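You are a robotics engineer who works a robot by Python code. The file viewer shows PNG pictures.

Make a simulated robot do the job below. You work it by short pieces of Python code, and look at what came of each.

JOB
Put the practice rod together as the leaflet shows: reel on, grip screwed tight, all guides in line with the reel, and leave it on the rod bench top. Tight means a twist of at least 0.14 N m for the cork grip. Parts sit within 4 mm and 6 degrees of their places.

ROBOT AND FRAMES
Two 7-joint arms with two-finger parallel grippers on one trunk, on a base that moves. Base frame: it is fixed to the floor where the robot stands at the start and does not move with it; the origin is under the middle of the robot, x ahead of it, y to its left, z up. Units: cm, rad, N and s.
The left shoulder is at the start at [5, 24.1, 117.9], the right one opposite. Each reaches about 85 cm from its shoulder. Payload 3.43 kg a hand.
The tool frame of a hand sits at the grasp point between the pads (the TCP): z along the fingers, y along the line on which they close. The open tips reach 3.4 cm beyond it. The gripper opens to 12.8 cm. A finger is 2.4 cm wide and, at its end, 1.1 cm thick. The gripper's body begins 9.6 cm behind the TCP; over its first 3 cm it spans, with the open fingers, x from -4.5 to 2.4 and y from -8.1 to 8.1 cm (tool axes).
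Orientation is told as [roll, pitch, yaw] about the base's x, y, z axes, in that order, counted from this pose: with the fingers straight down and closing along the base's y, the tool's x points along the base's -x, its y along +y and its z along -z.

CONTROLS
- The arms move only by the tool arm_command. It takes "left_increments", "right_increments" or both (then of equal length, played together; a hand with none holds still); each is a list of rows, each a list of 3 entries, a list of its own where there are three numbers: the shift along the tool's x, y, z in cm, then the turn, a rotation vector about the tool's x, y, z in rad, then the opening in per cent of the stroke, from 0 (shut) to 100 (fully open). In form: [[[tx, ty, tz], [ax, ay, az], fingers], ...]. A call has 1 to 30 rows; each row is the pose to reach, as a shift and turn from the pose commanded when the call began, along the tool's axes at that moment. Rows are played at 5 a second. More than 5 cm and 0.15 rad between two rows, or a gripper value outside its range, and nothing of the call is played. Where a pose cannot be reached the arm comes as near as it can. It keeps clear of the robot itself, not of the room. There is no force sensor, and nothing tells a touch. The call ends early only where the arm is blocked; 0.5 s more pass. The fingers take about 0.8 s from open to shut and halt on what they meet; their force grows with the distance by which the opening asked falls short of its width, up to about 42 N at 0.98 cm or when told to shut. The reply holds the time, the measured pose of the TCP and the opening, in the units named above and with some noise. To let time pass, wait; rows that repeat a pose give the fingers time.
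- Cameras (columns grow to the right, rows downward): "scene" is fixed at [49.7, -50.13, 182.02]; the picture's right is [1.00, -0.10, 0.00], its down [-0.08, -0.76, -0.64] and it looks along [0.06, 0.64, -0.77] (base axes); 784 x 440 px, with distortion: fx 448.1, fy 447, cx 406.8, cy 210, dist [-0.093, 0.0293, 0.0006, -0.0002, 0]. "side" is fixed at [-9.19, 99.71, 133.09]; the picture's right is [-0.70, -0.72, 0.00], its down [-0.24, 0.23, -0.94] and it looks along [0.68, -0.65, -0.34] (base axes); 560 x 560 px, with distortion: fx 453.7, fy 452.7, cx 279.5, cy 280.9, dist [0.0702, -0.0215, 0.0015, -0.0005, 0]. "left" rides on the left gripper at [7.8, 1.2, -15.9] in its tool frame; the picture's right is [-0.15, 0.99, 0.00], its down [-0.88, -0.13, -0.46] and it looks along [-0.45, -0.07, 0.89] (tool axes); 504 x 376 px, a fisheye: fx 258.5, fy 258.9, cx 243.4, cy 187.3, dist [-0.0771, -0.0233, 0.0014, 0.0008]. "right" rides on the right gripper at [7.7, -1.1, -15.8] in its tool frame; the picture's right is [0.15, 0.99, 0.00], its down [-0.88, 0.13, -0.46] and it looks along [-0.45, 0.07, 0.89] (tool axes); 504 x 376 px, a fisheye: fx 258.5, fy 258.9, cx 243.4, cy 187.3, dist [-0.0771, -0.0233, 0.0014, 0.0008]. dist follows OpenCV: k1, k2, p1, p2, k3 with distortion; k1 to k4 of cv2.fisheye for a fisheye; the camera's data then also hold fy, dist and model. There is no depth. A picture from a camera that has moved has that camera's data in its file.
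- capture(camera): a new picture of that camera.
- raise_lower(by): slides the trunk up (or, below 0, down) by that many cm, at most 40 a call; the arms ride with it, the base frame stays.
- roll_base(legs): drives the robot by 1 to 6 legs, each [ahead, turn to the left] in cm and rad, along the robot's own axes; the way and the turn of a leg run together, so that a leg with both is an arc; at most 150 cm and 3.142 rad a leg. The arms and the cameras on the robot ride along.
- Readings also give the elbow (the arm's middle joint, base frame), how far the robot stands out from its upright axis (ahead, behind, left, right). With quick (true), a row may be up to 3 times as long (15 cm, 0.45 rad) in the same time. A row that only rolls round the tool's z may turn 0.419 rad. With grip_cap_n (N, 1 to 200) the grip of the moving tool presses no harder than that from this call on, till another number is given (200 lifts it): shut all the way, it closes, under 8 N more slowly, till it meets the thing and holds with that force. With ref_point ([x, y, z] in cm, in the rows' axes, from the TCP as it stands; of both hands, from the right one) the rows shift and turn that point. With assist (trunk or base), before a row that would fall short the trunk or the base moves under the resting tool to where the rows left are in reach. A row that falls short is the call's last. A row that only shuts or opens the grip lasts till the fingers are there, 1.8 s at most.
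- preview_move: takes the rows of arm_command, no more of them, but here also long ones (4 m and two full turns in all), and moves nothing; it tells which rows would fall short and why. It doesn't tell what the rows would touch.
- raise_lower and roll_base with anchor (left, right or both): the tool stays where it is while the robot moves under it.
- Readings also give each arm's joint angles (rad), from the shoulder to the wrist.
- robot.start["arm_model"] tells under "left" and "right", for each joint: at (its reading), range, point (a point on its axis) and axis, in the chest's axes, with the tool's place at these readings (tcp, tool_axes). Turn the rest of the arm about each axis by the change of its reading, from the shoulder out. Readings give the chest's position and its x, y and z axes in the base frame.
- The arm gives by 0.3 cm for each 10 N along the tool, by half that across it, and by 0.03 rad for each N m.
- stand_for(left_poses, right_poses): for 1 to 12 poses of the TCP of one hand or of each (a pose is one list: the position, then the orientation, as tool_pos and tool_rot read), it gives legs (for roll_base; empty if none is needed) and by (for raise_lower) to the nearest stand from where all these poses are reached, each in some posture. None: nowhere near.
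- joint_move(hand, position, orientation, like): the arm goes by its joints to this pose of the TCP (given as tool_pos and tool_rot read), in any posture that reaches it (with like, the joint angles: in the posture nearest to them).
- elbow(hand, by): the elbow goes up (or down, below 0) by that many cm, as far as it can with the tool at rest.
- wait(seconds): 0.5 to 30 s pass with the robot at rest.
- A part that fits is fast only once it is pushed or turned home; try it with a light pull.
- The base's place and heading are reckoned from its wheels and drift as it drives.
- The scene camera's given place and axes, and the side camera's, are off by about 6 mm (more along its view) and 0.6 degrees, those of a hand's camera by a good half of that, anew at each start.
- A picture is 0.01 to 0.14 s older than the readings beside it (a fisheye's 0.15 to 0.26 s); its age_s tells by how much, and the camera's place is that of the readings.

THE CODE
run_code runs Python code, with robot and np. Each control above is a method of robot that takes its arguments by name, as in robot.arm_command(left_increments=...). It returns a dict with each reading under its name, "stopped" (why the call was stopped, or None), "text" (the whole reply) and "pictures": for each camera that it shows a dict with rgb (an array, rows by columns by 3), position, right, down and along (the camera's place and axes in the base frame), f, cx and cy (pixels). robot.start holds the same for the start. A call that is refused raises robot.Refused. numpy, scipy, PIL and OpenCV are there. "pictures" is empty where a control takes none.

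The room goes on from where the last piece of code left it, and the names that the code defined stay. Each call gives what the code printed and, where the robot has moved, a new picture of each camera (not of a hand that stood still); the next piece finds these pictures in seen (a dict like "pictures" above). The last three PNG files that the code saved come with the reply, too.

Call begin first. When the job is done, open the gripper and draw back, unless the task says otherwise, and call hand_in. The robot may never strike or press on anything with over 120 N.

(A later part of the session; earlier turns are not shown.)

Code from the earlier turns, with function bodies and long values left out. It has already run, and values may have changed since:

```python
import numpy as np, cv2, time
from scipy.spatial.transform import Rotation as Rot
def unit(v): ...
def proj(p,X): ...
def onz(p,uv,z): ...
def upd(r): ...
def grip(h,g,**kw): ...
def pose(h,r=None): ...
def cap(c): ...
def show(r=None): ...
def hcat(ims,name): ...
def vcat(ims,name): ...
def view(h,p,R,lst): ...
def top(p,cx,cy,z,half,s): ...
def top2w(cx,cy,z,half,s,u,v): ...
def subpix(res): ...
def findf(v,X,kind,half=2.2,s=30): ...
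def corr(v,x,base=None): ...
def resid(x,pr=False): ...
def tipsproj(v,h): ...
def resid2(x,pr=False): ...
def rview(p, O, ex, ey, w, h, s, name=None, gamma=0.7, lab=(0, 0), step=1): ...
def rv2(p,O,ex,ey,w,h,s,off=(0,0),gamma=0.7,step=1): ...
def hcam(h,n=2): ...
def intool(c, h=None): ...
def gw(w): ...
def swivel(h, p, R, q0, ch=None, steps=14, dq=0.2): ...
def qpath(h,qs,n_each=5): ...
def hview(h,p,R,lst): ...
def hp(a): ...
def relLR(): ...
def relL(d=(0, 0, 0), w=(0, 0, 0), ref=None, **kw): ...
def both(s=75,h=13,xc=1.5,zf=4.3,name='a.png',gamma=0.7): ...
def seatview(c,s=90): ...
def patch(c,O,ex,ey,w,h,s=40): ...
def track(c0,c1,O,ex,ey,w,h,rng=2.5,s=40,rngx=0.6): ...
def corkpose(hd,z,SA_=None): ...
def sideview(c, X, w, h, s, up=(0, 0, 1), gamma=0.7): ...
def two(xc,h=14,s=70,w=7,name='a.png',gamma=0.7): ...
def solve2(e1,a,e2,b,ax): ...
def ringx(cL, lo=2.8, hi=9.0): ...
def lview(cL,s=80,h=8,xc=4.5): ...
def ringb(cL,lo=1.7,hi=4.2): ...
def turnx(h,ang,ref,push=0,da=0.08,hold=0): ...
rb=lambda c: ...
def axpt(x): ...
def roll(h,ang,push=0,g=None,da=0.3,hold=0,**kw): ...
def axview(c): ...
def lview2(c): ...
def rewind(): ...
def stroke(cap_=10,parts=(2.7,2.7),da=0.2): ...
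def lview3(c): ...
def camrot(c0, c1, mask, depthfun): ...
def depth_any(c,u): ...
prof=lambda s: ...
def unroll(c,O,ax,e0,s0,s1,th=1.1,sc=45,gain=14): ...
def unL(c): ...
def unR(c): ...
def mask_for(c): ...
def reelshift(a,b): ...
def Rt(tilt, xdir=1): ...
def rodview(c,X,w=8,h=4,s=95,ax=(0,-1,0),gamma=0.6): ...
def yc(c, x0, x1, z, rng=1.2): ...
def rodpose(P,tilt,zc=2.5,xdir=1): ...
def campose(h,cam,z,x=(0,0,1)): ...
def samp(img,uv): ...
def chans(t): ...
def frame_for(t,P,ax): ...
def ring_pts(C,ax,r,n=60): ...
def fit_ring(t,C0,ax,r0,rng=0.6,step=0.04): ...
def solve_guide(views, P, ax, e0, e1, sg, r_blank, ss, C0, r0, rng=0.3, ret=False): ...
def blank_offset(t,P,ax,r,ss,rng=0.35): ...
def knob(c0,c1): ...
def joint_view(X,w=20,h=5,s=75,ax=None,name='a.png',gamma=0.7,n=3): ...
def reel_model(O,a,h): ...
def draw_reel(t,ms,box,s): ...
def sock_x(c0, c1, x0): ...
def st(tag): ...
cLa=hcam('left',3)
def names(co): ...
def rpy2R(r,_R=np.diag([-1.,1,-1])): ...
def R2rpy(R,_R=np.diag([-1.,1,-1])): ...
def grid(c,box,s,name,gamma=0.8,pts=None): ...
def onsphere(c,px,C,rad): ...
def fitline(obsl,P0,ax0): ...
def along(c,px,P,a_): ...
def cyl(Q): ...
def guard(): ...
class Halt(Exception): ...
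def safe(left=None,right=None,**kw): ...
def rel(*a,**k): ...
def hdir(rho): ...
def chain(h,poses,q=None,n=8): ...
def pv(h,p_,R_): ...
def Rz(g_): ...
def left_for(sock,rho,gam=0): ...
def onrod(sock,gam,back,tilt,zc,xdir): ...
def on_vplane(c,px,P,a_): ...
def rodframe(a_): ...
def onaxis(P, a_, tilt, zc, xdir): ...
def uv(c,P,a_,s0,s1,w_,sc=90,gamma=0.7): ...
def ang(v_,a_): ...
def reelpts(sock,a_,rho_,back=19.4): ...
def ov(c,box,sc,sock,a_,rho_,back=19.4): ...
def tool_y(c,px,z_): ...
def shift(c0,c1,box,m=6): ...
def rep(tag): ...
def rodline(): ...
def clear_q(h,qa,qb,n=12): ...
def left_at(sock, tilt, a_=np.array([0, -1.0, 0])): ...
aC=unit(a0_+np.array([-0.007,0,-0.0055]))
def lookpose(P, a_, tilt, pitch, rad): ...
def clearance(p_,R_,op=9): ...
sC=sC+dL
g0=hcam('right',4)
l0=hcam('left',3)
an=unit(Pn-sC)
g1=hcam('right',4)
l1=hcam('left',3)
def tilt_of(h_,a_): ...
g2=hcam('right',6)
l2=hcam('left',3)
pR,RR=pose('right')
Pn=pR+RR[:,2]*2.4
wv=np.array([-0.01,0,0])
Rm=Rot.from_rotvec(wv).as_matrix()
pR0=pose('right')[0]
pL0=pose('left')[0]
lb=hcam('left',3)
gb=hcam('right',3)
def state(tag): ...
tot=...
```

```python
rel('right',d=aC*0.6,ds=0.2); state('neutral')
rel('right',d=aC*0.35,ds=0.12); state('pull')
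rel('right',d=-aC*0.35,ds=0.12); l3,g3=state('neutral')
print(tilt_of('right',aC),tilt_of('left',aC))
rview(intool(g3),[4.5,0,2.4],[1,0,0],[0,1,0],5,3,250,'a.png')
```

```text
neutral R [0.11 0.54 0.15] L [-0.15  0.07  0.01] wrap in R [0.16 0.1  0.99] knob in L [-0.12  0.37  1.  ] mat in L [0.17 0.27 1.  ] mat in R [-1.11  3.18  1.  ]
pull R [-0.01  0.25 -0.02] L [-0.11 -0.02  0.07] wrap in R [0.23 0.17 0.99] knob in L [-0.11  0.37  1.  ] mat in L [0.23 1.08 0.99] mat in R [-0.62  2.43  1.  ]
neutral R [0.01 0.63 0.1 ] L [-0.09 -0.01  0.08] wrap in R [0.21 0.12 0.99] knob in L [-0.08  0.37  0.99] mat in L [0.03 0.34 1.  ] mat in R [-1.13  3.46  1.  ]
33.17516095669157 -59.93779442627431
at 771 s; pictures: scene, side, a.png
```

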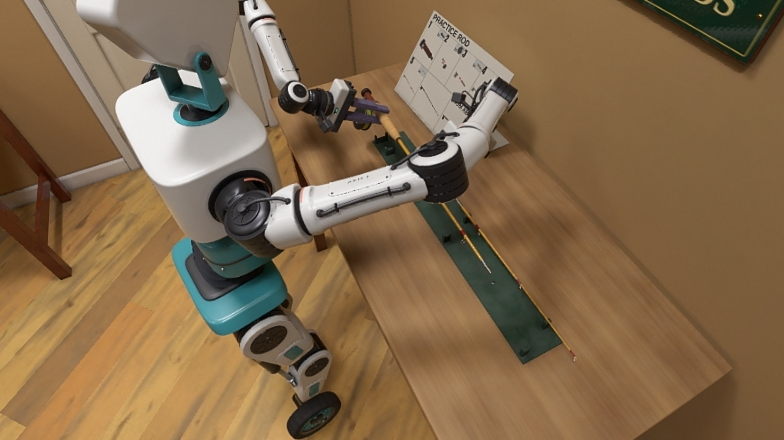

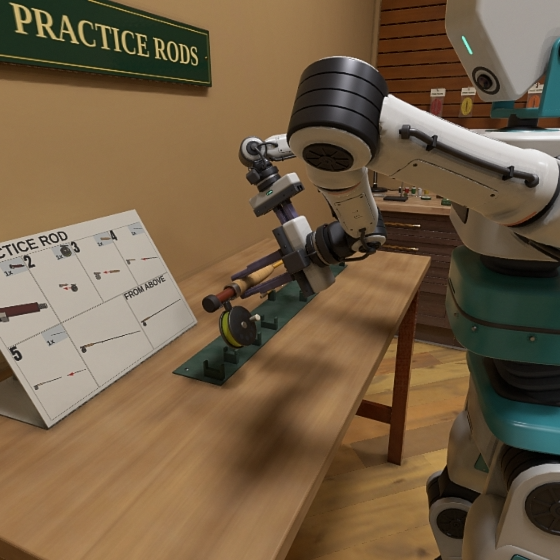

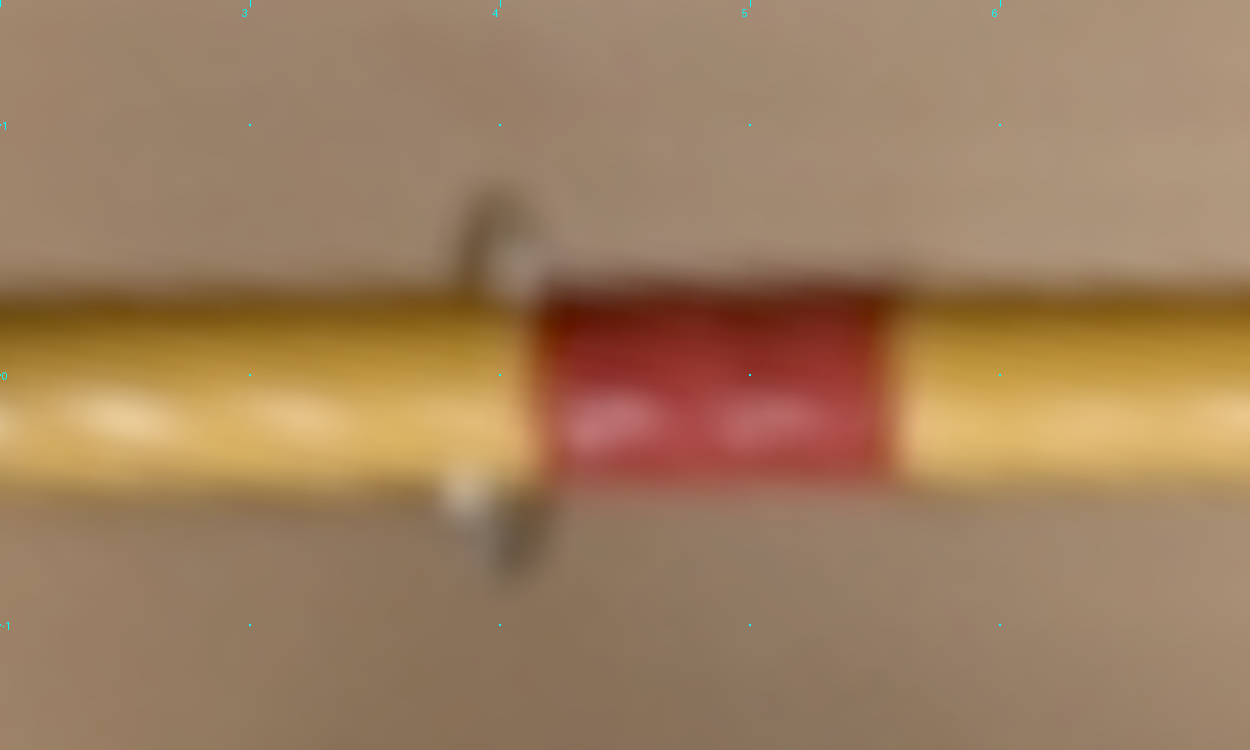

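```python
grip('right',gw(3.0)); upd(robot.wait(seconds=0.5)); grip('right',gw(7))
Pg=sC+aC*18.5
p_,R_=onaxis(Pg,aC,np.radians(34),-3.5,1); safe(right=(p_,R_),ds=1.2); upd(robot.wait(seconds=0.5)); gC=hcam('right',5)
p_,R_=onaxis(Pg,aC,np.radians(33),8,1); safe(right=(p_,R_),ds=1.5)
p_,R_=onaxis(sC+aC*10.5,aC,np.radians(22),8,1); safe(right=(p_,R_),ds=1.5,da=0.08); upd(robot.wait(seconds=0.5)); gD=hcam('right',4)
im,d_,e_=uv(gC,sC,aC,12,17,3,220); print('view',(ang(d_,aC)+180)%360-180,(sC-gC['position'])@d_); im.save('a.png')
im,d_,e_=uv(gD,sC,aC,-3,17,4,75); print(e_); im.save('b.png'); show()
```

```text
right width 3.0
right width 7.03
view 28.00689765511993 13.085204591477098
[ 0.948 -0.008 -0.318]
t 780.5 stopped None chest [ 17.837  10.27  122.26 ]
  left [ 64.93  26.6  105.2 ] [-1.046 -0.021  1.556] w 2.56 q [ 2.01  0.45 -2.21  2.31 -2.69  1.26  0.47] elb [ 41.  52. 133.]
  right [ 69.62   4.11 111.62] [-0.381  0.006 -1.582] w 7.03 q [ 2.01  0.36 -2.04  1.07 -0.79  1.78 -0.74] elb [ 56. -16. 134.]
at 781 s; pictures: scene, right, side, a.png, b.png
```

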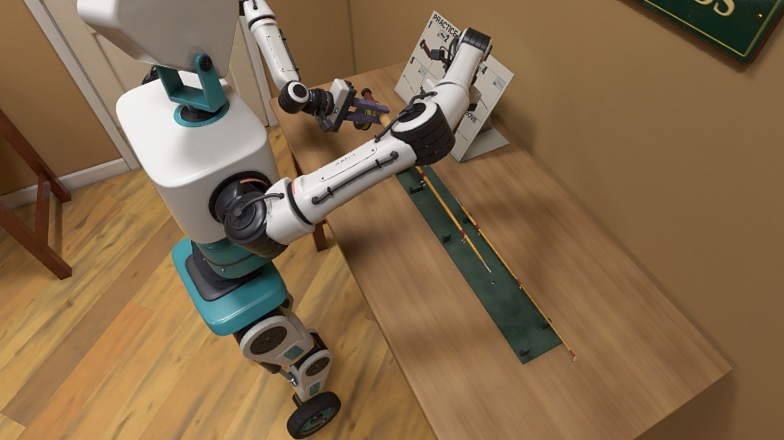

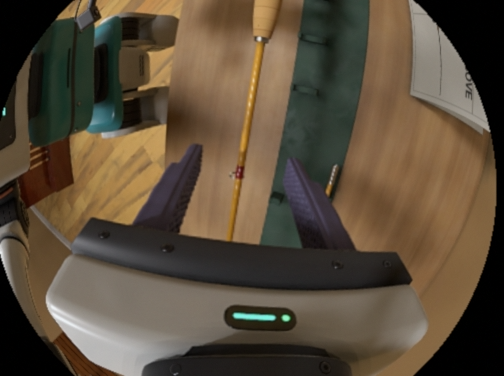

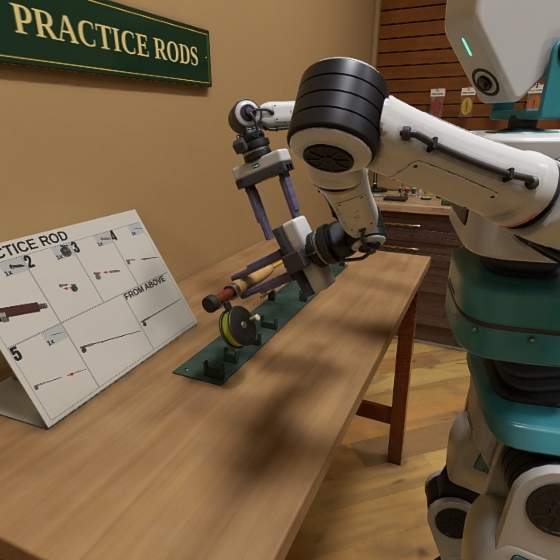

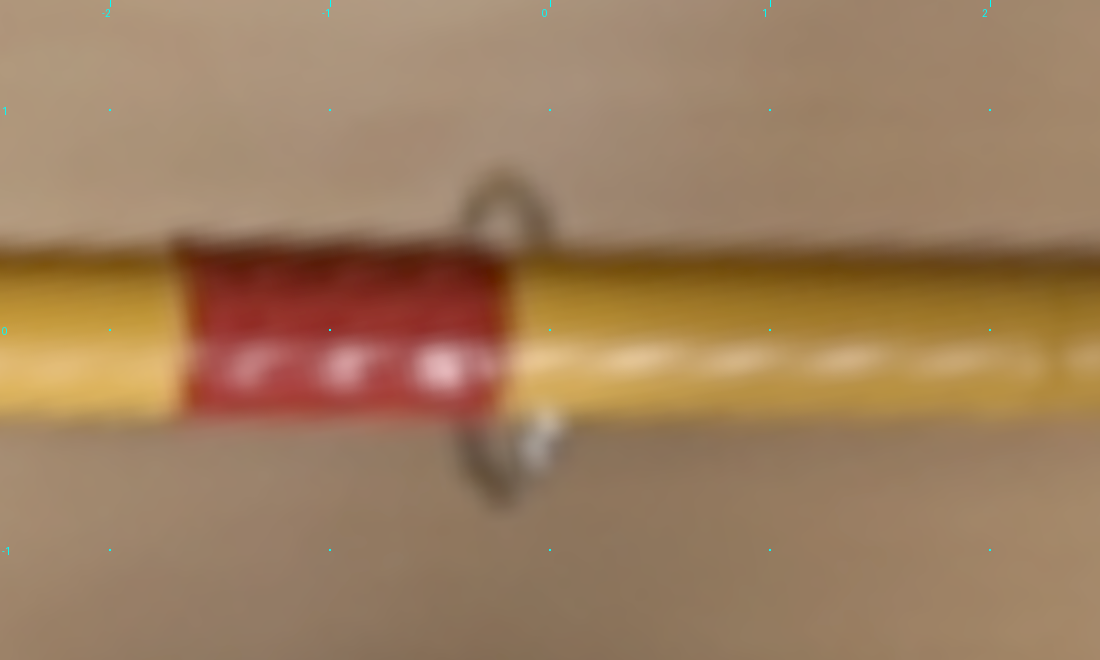

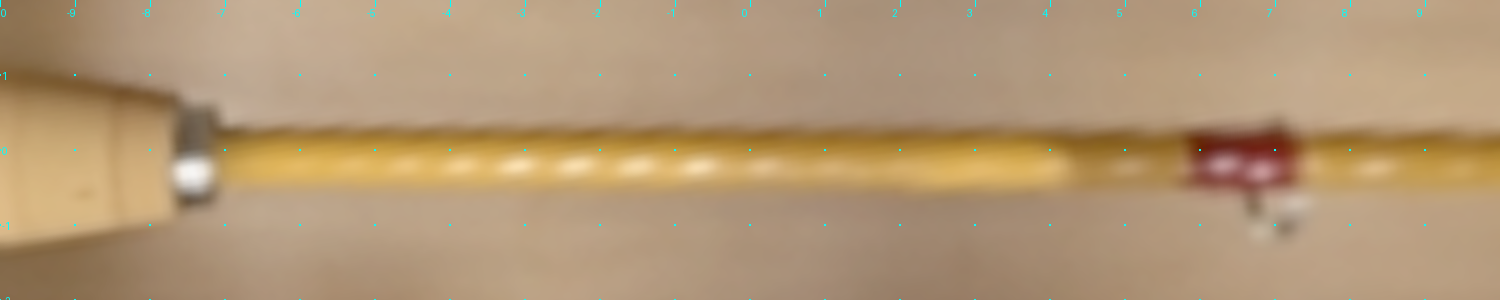

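```python
pL,RL=pose('left'); SOL=RL.T@(sC+np.array([0,0.08,0])-pL); AXL=RL.T@aC; print(SOL,AXL)
hL=RL.T@(np.cos(np.radians(29.2))*rodframe(aC)[0]+np.sin(np.radians(29.2))*rodframe(aC)[1]); print('reel in L',hL)
FL_R=np.c_[AXL,hL,np.cross(AXL,hL)]; FL_p=SOL
safe(right=(np.array([74,-14,117.]),Rt(-0.1,1)),ds=2,da=0.09)
way=[left_for([65,20,104],np.radians(50)),left_for([62,30,103],np.radians(72)),left_for([58,41,99],np.radians(89.5)),left_for([58,41,93],np.radians(89.5))]
chain('left',way)
for w_ in way: safe(left=w_,ds=1.2,da=0.05)
upd(robot.wait(seconds=0.6)); show(); l4=hcam('left',3); print('knob',shift(l3,l4,(312,190,352,228)),'nose',shift(l3,l4,(200,12,232,40)))
```

```text
[11.668 -0.226  2.218] [ 1.    -0.015 -0.005]
reel in L [0.015 1.    0.015]
   left [ 2.24  0.61 -2.24  2.22 -2.05  0.93  0.  ] err 0.00 elbow [ 36.  55. 138.] wrist [ 49.  32. 124.]
   left [ 2.31  0.79 -2.32  1.96 -1.39  1.03 -0.78] err 0.00 elbow [ 31.  59. 137.] wrist [ 54.  42. 128.]
   left [ 2.21  0.89 -2.39  1.67 -1.2   1.27 -1.23] err 0.00 elbow [ 31.  61. 133.] wrist [ 58.  53. 125.]
   left [ 2.09  0.88 -2.42  1.67 -1.26  1.13 -1.2 ] err 0.00 elbow [ 32.  61. 131.] wrist [ 58.  53. 119.]
t 792.6 stopped None chest [ 17.927  10.116 122.3  ]
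  left [58.13 52.63 95.21] [0.006 0.    1.554] w 2.56 q [ 1.92  0.96 -2.16  1.66 -1.39  1.26 -1.18] elb [ 31.  62. 128.]
  right [ 74.25 -13.93 117.  ] [ 0.098 -0.001 -1.572] w 7.03 q [ 2.34  0.87 -2.13  1.47 -1.17  1.61 -0.88] elb [ 48. -32. 136.]
knob [ 1.05 -0.08  0.75] nose [ 5.34 -0.71  0.55]
at 793 s; pictures: scene, right, left, side
```

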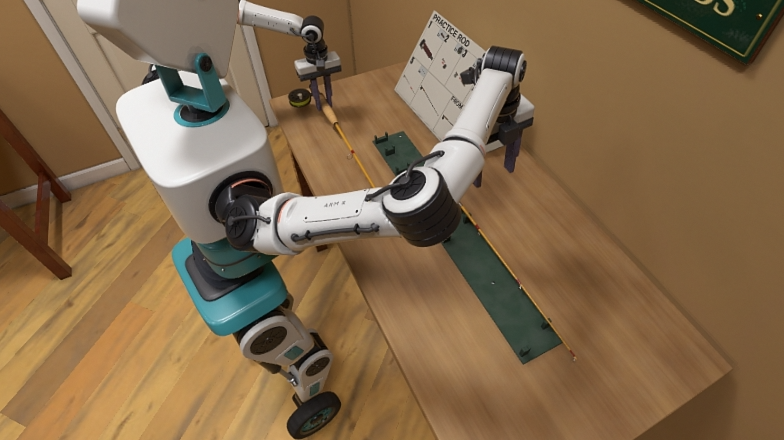

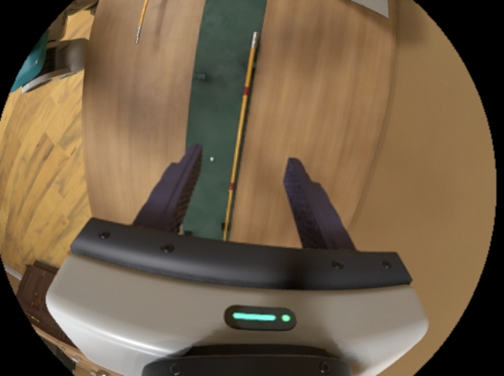

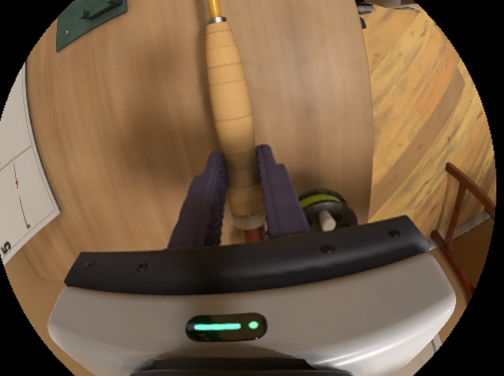

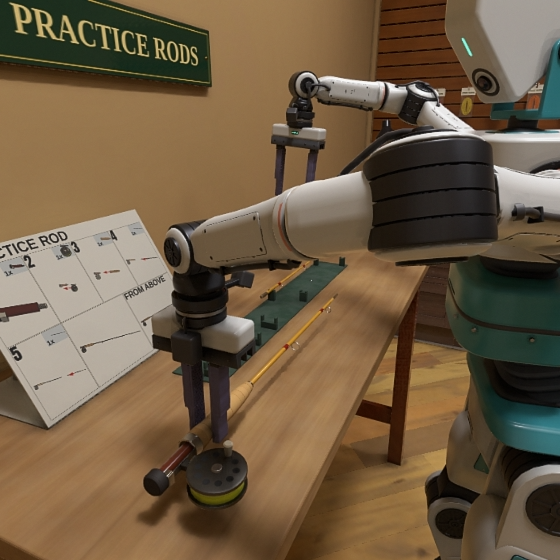

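```python
r4=hcam('right',3); s4=cap('side'); show()
hcat([grid(r4,(120,0,170,55),10,None),grid(s4,(305,280,355,335),10,None)],'a.png')
hcat([grid(cLa,(180,0,370,260),3.5,None),grid(l4,(180,0,370,260),3.5,None)],'b.png')
pL,RL=pose('left'); s_=pL+RL@np.array([11.67,0.08,2.25]); a_=unit(RL@np.array([1,0.007,0])); E_=s_+a_*44; print(s_,E_,proj(r4,E_),proj(s4,E_),proj(s4,s_))
```

```text
t 792.6 stopped None chest [ 17.927  10.116 122.3  ]
  left [58.13 52.63 95.21] [0.006 0.    1.554] w 2.56 q [ 1.92  0.96 -2.16  1.66 -1.39  1.26 -1.18] elb [ 31.  62. 128.]
  right [ 74.25 -13.93 117.  ] [ 0.098 -0.001 -1.572] w 7.03 q [ 2.34  0.87 -2.13  1.47 -1.17  1.61 -0.88] elb [ 48. -32. 136.]
[57.847 40.961 92.961] [56.822 -3.027 92.962] [[131.547  44.56 ]] [[340.748 294.613]] [[251.947 385.358]]
at 793 s; pictures: a.png, b.png
```

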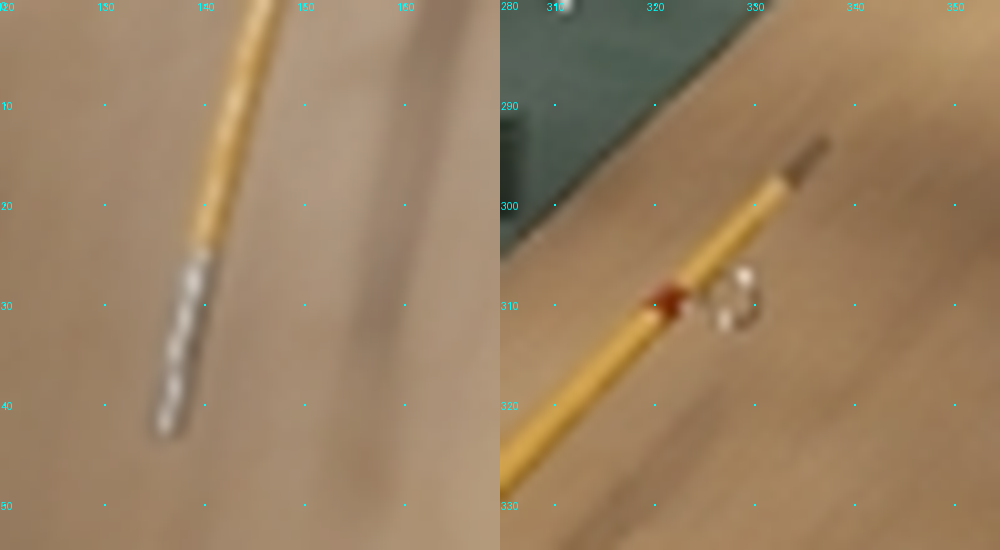

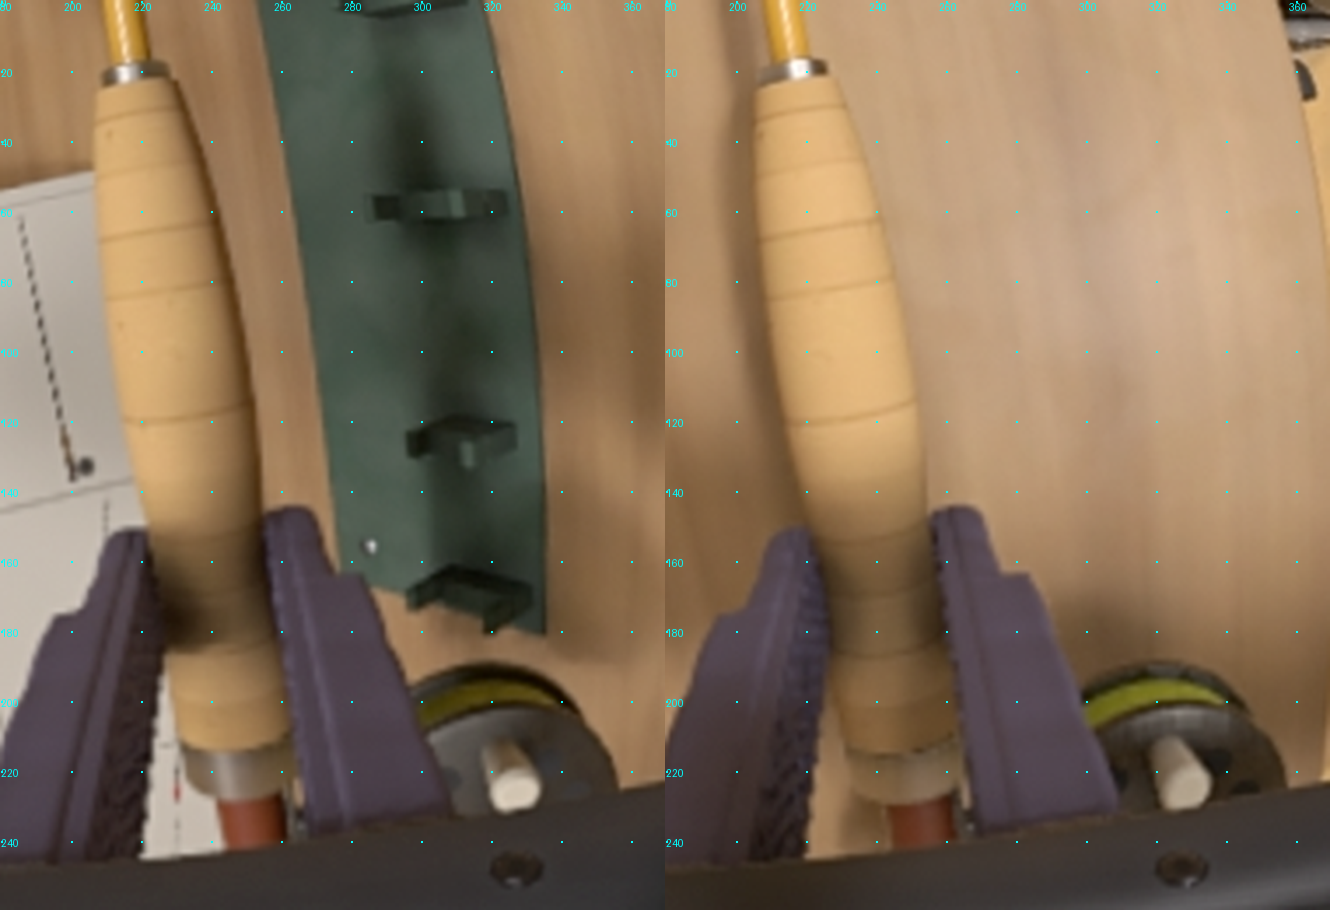

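```python
rel('left',d=[0,0,-3.9],w=[0,0,0.012],ds=0.8); upd(robot.wait(seconds=0.5)); print(pose('left')[0]); lp=hcam('left',2); rp=hcam('right',2)
for i in range(4):
    rel('left',d=[0,0,-0.2],ds=0.1); upd(robot.wait(seconds=0.5)); l_=hcam('left',2); r_=hcam('right',2)
    sh=shift(lp,l_,(312,190,352,228))
    print(pose('left')[0],R2rpy(pose('left')[1]).round(3),'knob',sh,'nose',shift(lp,l_,(204,12,232,40)),'end in R',shift(rp,r_,(135,15,165,55)))
    if np.hypot(*sh[:2])>0.25: break
show()
```

```text
[57.939 52.907 91.25 ]
[57.923 52.591 91.17 ] [ 0.011 -0.001  1.572] knob [-0.01  0.    1.  ] nose [ 0.04 -0.01  1.  ] end in R [0.23 0.24 0.93]
[57.998 52.755 90.86 ] [ 0.011 -0.001  1.573] knob [-0.02  0.    1.  ] nose [ 0.12 -0.04  0.99] end in R [0.54 0.89 0.9 ]
[58.076 52.928 90.71 ] [ 0.011 -0.001  1.572] knob [-0.02  0.    1.  ] nose [ 0.17 -0.02  0.99] end in R [ 1.21 -0.66  0.83]
[58.091 52.912 90.67 ] [ 0.011 -0.005  1.574] knob [-0.01  0.    1.  ] nose [ 0.17 -0.01  0.99] end in R [ 1.94 -0.51  0.77]
t 799.5 stopped None chest [ 17.907  10.092 122.31 ]
  left [58.09 52.91 90.67] [ 0.011 -0.005  1.574] w 2.56 q [ 1.82  0.94 -2.17  1.62 -1.44  1.18 -1.15] elb [ 32.  62. 126.]
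  right [ 74.22 -13.95 117.  ] [ 0.098 -0.001 -1.572] w 7.03 q [ 2.34  0.87 -2.13  1.47 -1.17  1.61 -0.88] elb [ 48. -31. 136.]
at 800 s; pictures: scene, left, side
```

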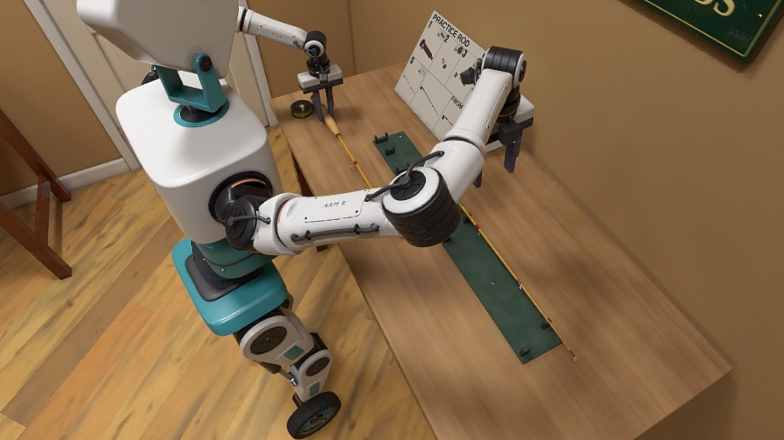

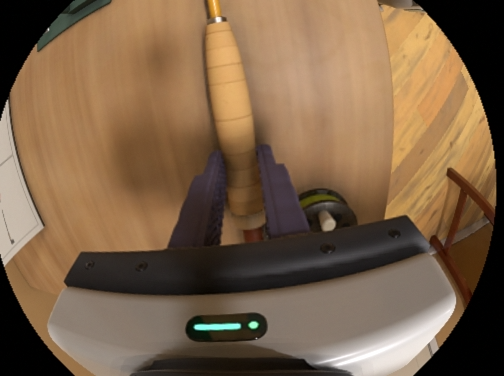

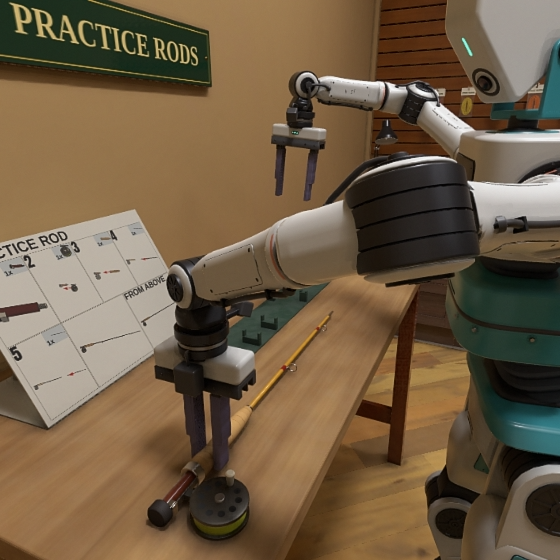

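```python
rel('left',d=[0,0,0.12],ds=0.1); upd(robot.wait(seconds=0.5)); lp=hcam('left',2)
grip('left',gw(3.0)); upd(robot.wait(seconds=0.6)); grip('left',gw(4.2)); upd(robot.wait(seconds=0.5))
l5=hcam('left',3); print('nose',shift(lp,l5,(204,12,232,40)))
rel('left',d=[0,0,12],ds=1.5); upd(robot.wait(seconds=0.5)); show()
l6=hcam('left',3); r6=hcam('right',3); s6=cap('side')
grid(s6,(130,290,360,560),4,'a.png')
```

```text
left width 3.0
left width 4.22
nose [ 0.19 -0.03  1.  ]
t 807.1 stopped None chest [ 18.009  10.16  122.08 ]
  left [ 57.74  52.72 102.58] [ 0.011 -0.003  1.574] w 4.22 q [ 2.05  0.98 -2.09  1.66 -1.32  1.44 -1.17] elb [ 30.  63. 130.]
  right [ 74.23 -13.94 117.  ] [ 0.098 -0.001 -1.572] w 7.03 q [ 2.34  0.87 -2.13  1.46 -1.17  1.61 -0.89] elb [ 48. -31. 136.]
at 807 s; pictures: scene, left, side, a.png
```

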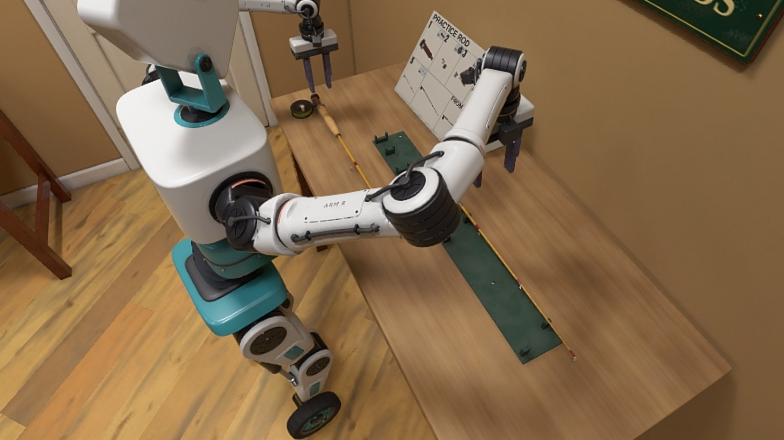

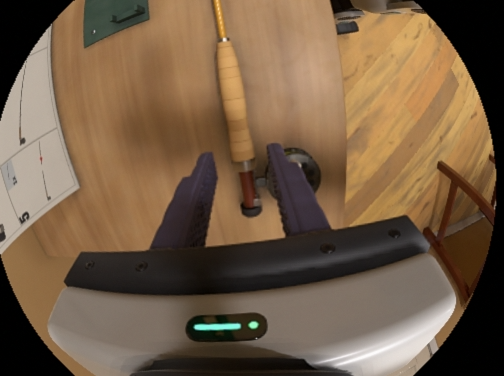

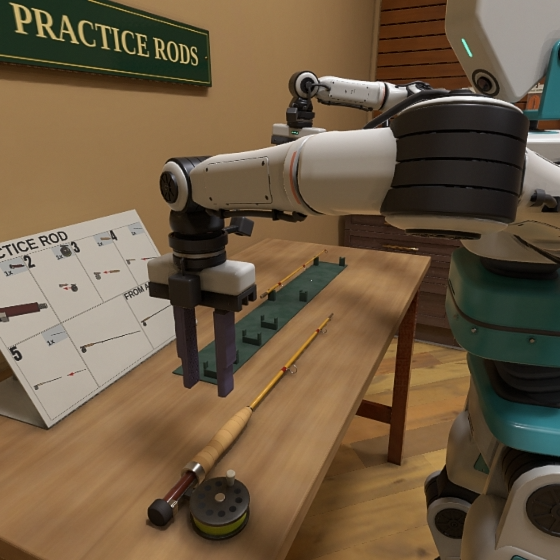

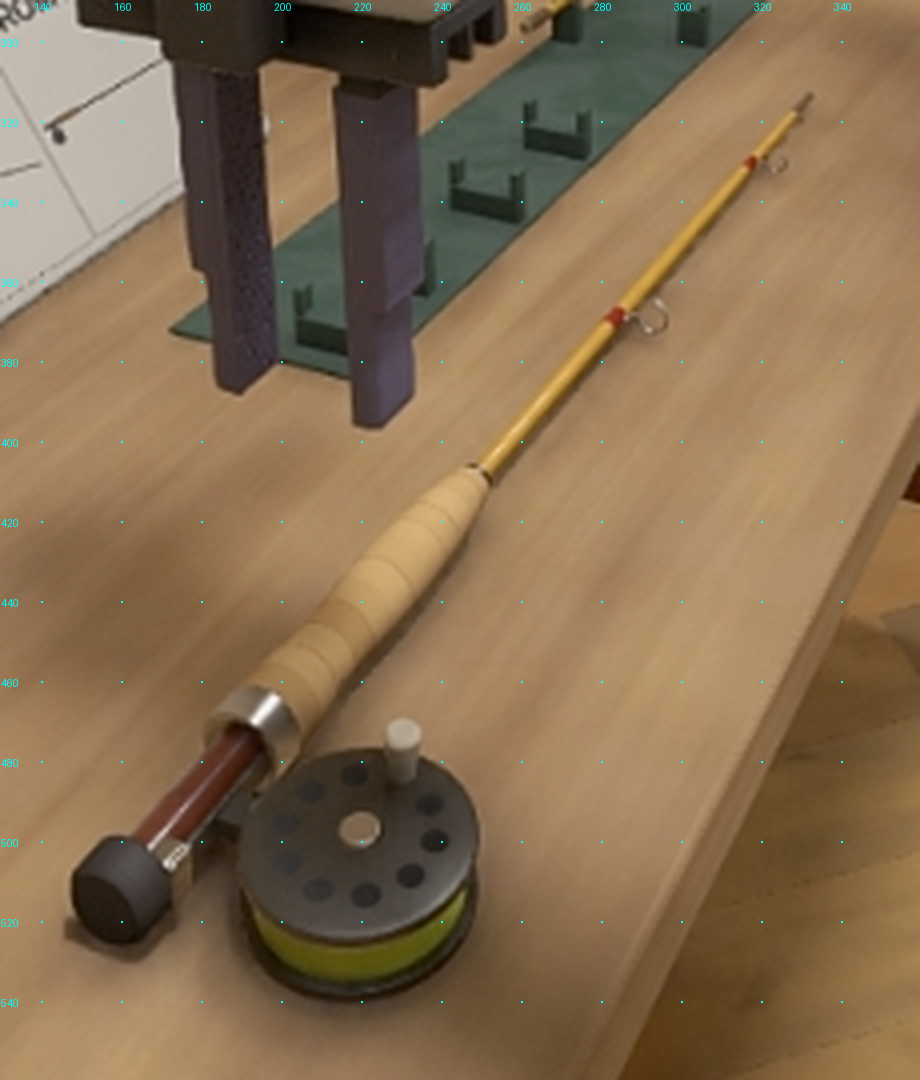

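```python
aY=np.array([0,-1.,0]); T0=np.array([76.7,0.85,90.35])
grip('right',gw(4))
chain('right',[onaxis(T0+aY*15.5,aY,t_,4.5,1) for t_ in(0.35,0,-0.4,-0.85)]+[onaxis(T0+aY*9.2,aY,-0.85,2.5,1)])
VT=[]
safe(right=onaxis(T0+aY*15.5,aY,0.06,9,1),ds=2,da=0.09)
for t_ in(0.06,0.4,-0.3,-0.75):
    if t_==-0.3: safe(right=onaxis(T0+aY*15.5,aY,0.06,4.5,1),ds=1.5,da=0.09)
    safe(right=onaxis(T0+aY*15.5,aY,t_,4.5,1),ds=1.5,da=0.09); upd(robot.wait(seconds=0.5)); VT.append(hcam('right',5))
show(); ims=[]
for v in VT:
    im,d_,e_=uv(v,T0,aY,0,16,3.4,90); ims.append(im); print('view',(ang(d_,aY)+180)%360-180,'D',(T0-v['position'])@d_,e_)
vcat(ims,'a.png')
```

```text
right width 4.01
   right [ 1.67  0.52 -2.17  0.67 -0.98  1.65 -1.32] err 0.00 elbow [ 58. -21. 124.] wrist [ 86. -15. 117.]
   right [ 1.92  0.83 -2.26  1.4  -1.25  1.21 -0.94] err 0.00 elbow [ 53. -30. 128.] wrist [ 77. -15. 118.]
   right [ 2.07  1.06 -2.4   1.91 -1.86  0.93 -0.44] err 0.00 elbow [ 48. -35. 129.] wrist [ 66. -15. 116.]
   right [ 1.87  1.22 -2.43  2.21 -2.86  0.99  0.21] err 0.00 elbow [ 45. -38. 124.] wrist [ 56. -15. 109.]
   right [ 1.76  0.95 -2.34  2.13 -2.81  1.09  0.37] err 0.00 elbow [ 51. -33. 124.] wrist [ 57.  -8. 108.]
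off right [-0.243  0.092  0.176] 0.004
off right [ 0.252  0.036 -0.242] 0.007
t 819.2 stopped None chest [ 17.871  10.192 122.1  ]
  left [ 57.78  52.69 102.51] [ 0.011 -0.003  1.574] w 4.22 q [ 2.05  0.98 -2.09  1.66 -1.32  1.44 -1.17] elb [ 30.  62. 130.]
  right [ 73.56 -14.61  93.67] [ 0.753 -0.001 -1.57 ] w 4.01 q [ 1.74  1.26 -2.18  2.18 -2.62  1.   -0.02] elb [ 44. -39. 123.]
view 0.07950302856298208 D 20.94529819535205 [ 1.     0.    -0.001]
view 19.36796962972329 D 21.002002056696274 [ 0.943  0.    -0.332]
view -20.834139759770096 D 21.24222501653029 [0.935 0.    0.356]
view -46.86033879908314 D 21.25309066556784 [0.684 0.    0.73 ]
at 819 s; pictures: scene, right, side, a.png
```

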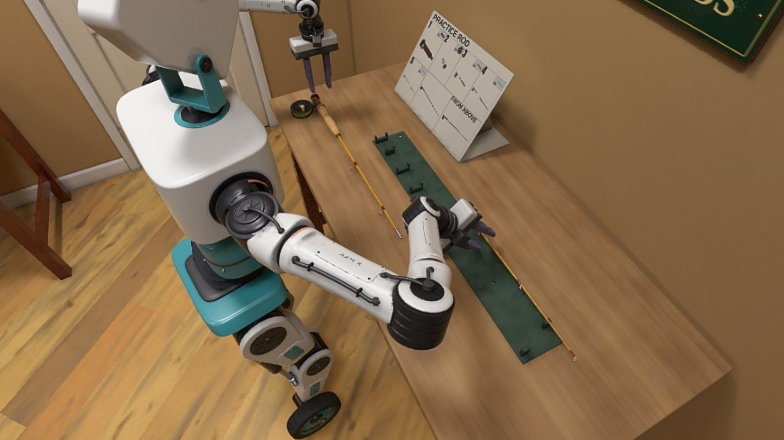

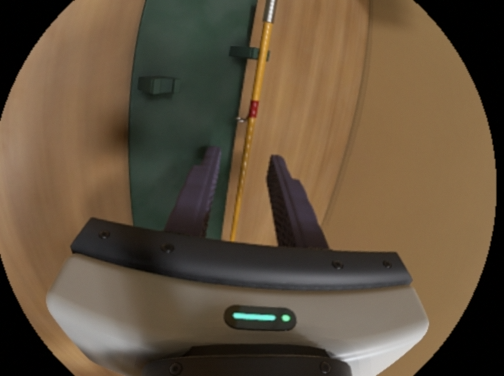

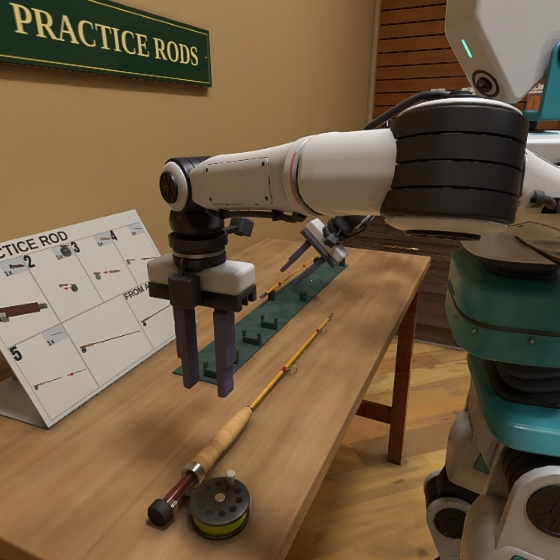

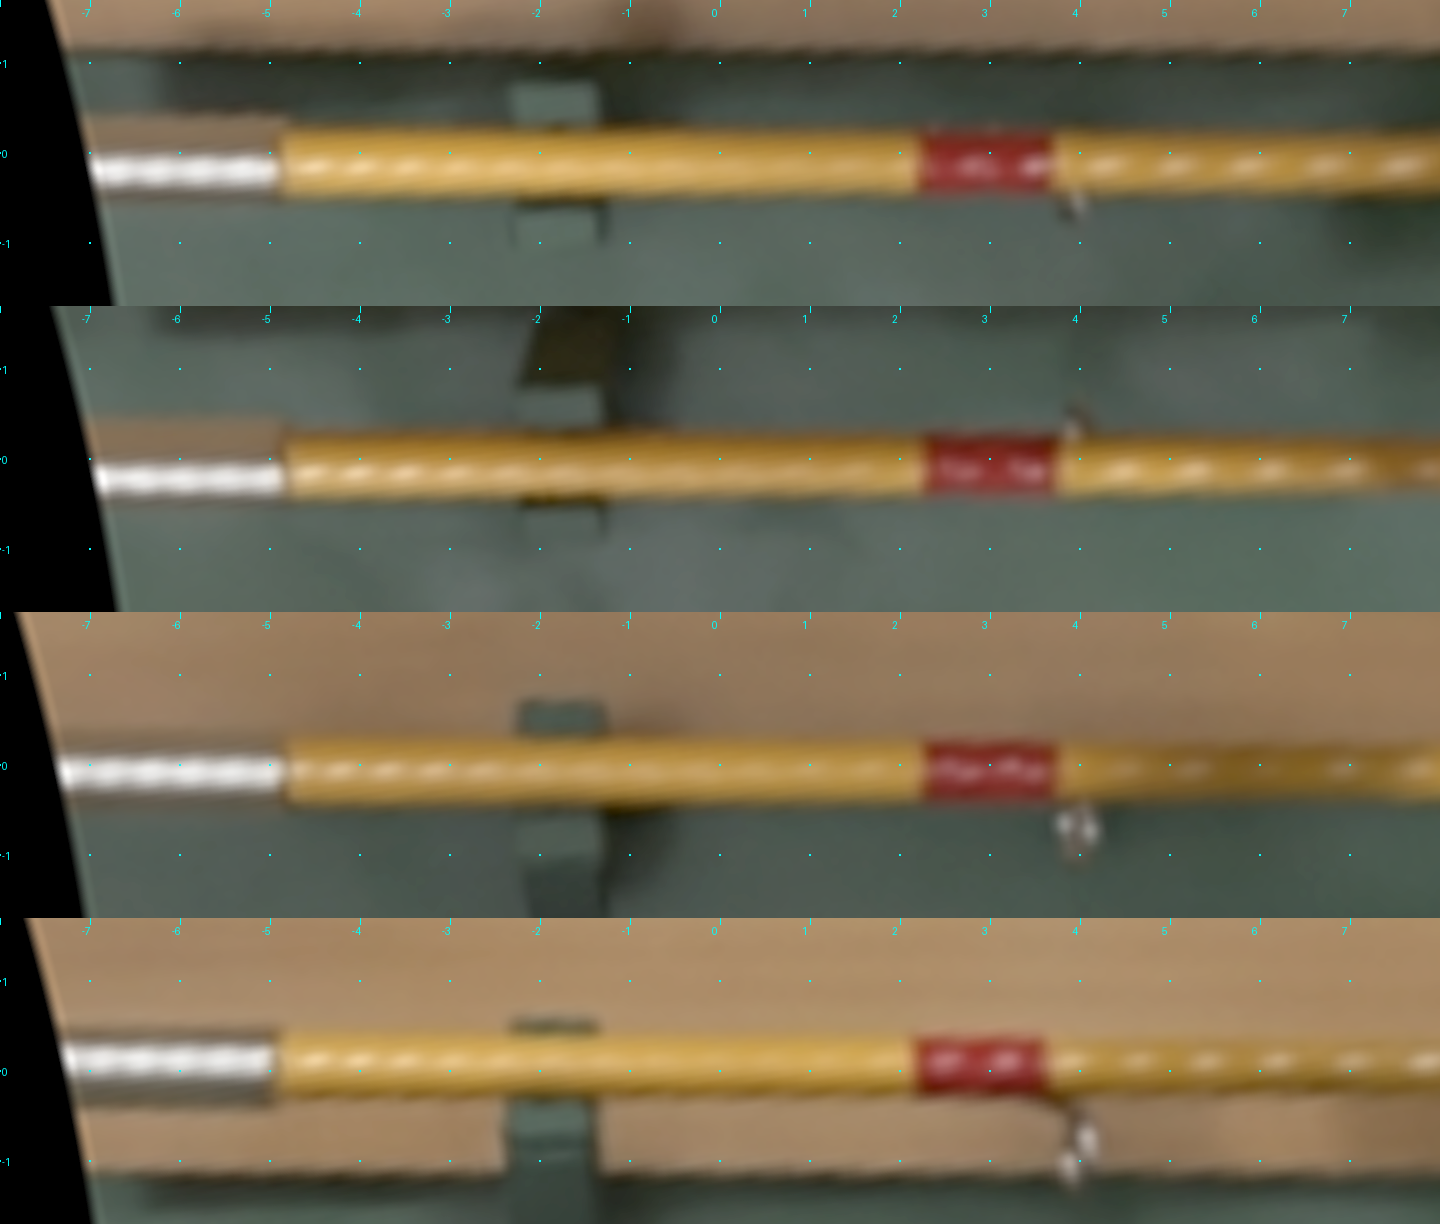

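```python
T0=np.array([76.6,0.85,90.43])
print('other cradle',[onz(VT[-1],px,90.6) for px in((150,80),(175,80),(175,90),(150,90))])
safe(right=onaxis(T0+aY*8.5,aY,-0.8,5.5,1),ds=1.5,da=0.09)
grip('right',gw(2.2))
safe(right=onaxis(T0+aY*8.5,aY,np.radians(-50),4.3,1),ds=1.0,da=0.06); upd(robot.wait(seconds=0.5)); v=hcam('right',4); show()
pR,RR=pose('right'); zc_=(T0-pR)@RR[:,2]; print('zc',zc_)
rview(intool(v),[3,0,zc_],[1,0,0],[0,1,0],16,5,90,'a.png')
```

```text
other cradle [array([67.318, -7.823, 90.6  ]), array([69.064, -7.865, 90.6  ]), array([69.147, -8.527, 90.6  ]), array([67.384, -8.452, 90.6  ])]
right width 2.24
t 823.2 stopped None chest [ 17.871  10.192 122.1  ]
  left [ 57.78  52.69 102.51] [ 0.011 -0.003  1.574] w 4.22 q [ 2.05  0.98 -2.09  1.66 -1.32  1.44 -1.17] elb [ 30.  62. 130.]
  right [73.46 -7.62 93.32] [ 0.873  0.002 -1.571] w 2.24 q [ 1.6   1.03 -2.12  2.2  -2.84  1.2   0.26] elb [ 50. -34. 121.]
zc 4.266008528625428
at 823 s; pictures: scene, right, side, a.png
```

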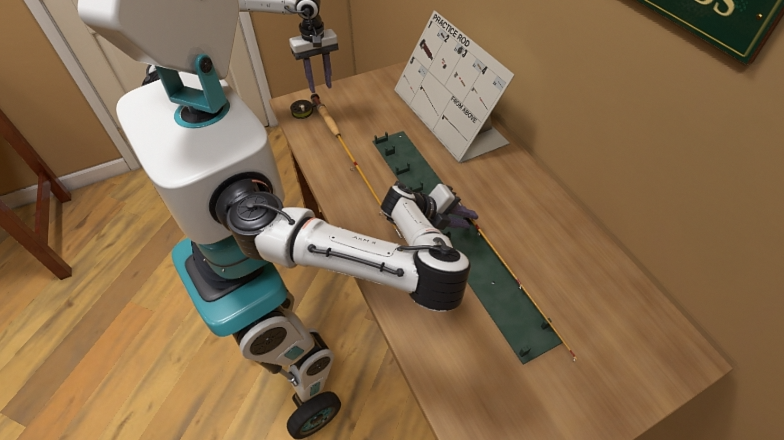

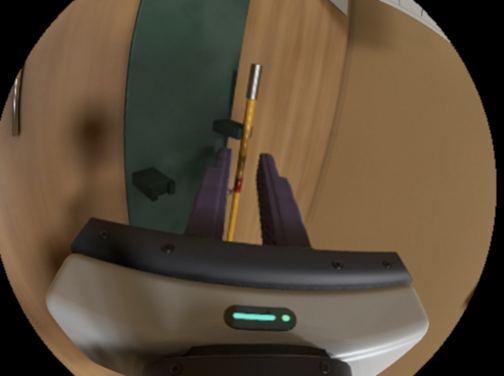

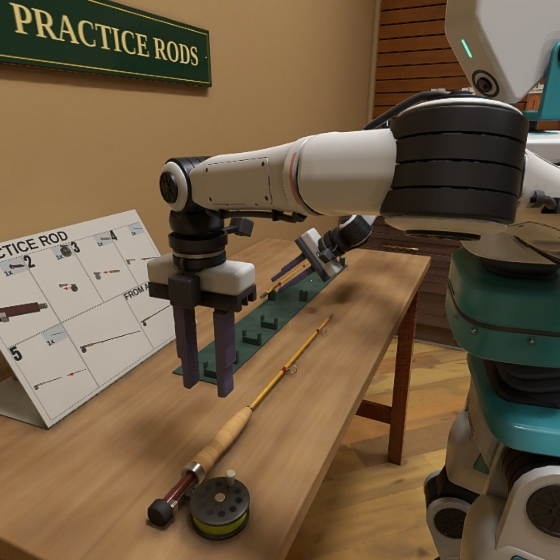

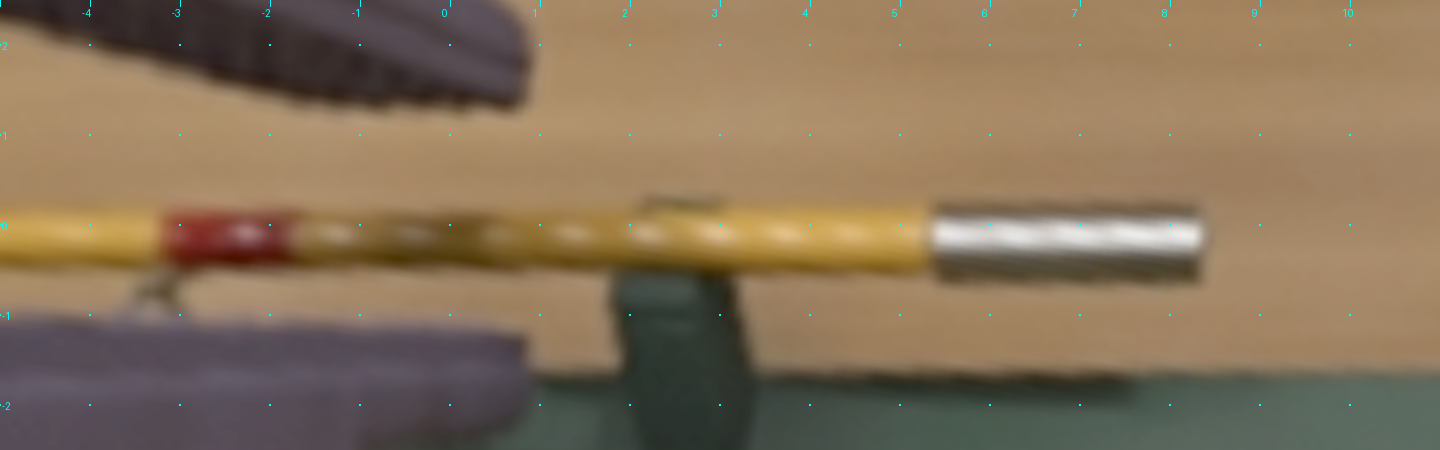

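```python
rel('right',d=[-0.1,-0.15,1.8],base=False,ds=0.6); upd(robot.wait(seconds=0.5)); v=hcam('right',4)
pR,RR=pose('right'); zc_=(T0-pR)@RR[:,2]; print('zc',zc_,yc(v,3.6,5.2,zc_,0.8),yc(v,6,8,zc_,0.8))
im0=rview(intool(v),[3,0,zc_],[1,0,0],[0,1,0],16,4,90,None); im0.save('a.png')
```

```text
zc 2.5378947917413552 (0.089, np.float64(0.92)) (0.148, np.float64(0.1))
at 825 s; pictures: scene, right, side, a.png
```

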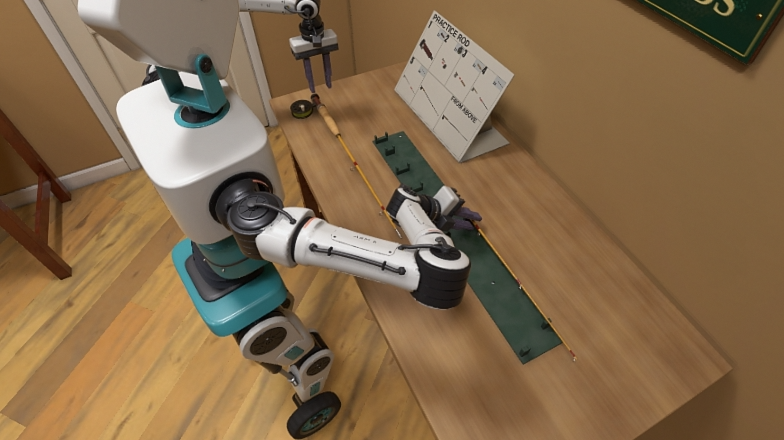

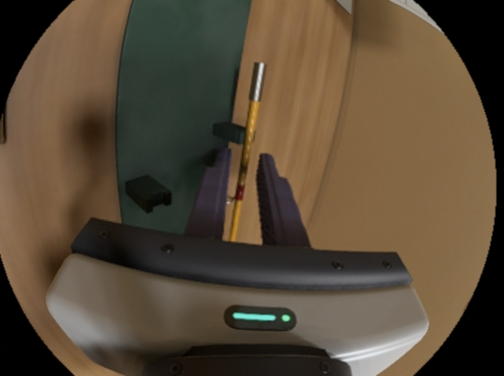

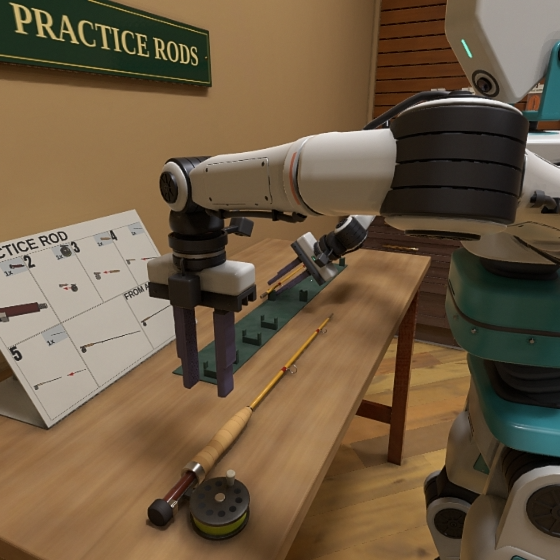

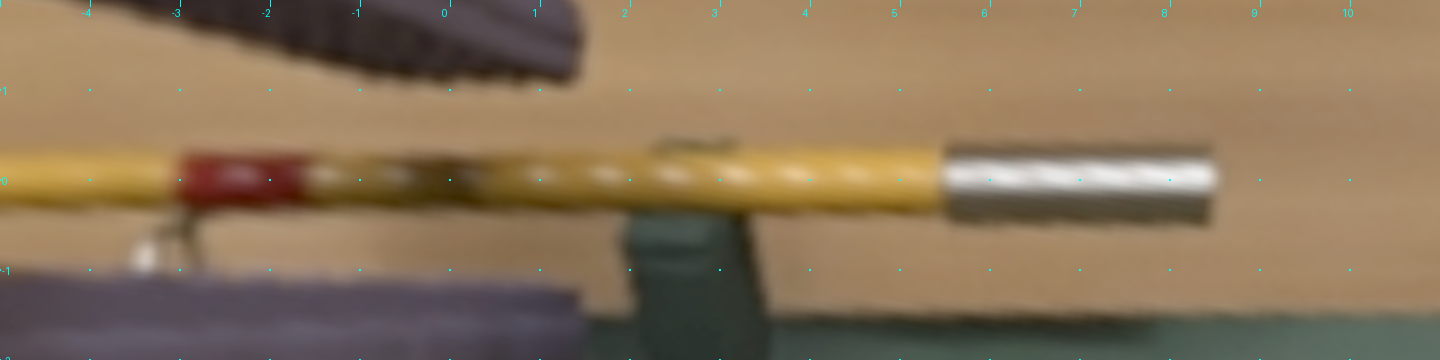

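```python
grip('right',gw(1.2)); grip('right',0,grip_cap_n=38); upd(robot.wait(seconds=0.5)); t0=hcam('right',4)
rel('right',d=[0,0,2.0],ds=0.4); upd(robot.wait(seconds=0.5)); t1=hcam('right',4); s1=cap('scene')
print('ferrule shift',shift(t0,t1,(250,58,270,100)))
rel('right',d=[0,0,7.0],ds=1.0); upd(robot.wait(seconds=0.5)); t2=hcam('right',4); show()
vcat([rview(intool(t_),[3,0,2.5],[1,0,0],[0,1,0],16,3,90,None) for t_ in(t0,t1,t2)],'a.png')
```

```text
right width 1.21
right width 0.54
ferrule shift [0.06 0.12 0.99]
t 832.0 stopped None chest [ 17.905  10.114 122.23 ]
  left [ 57.78  52.68 102.51] [ 0.011 -0.003  1.574] w 4.22 q [ 2.04  0.98 -2.09  1.66 -1.32  1.44 -1.17] elb [ 30.  62. 130.]
  right [ 74.84  -7.83 101.19] [ 0.874  0.004 -1.57 ] w 0.54 q [ 1.77  1.09 -2.02  2.24 -2.58  1.23  0.07] elb [ 48. -35. 124.]
at 832 s; pictures: scene, right, side, a.png
```

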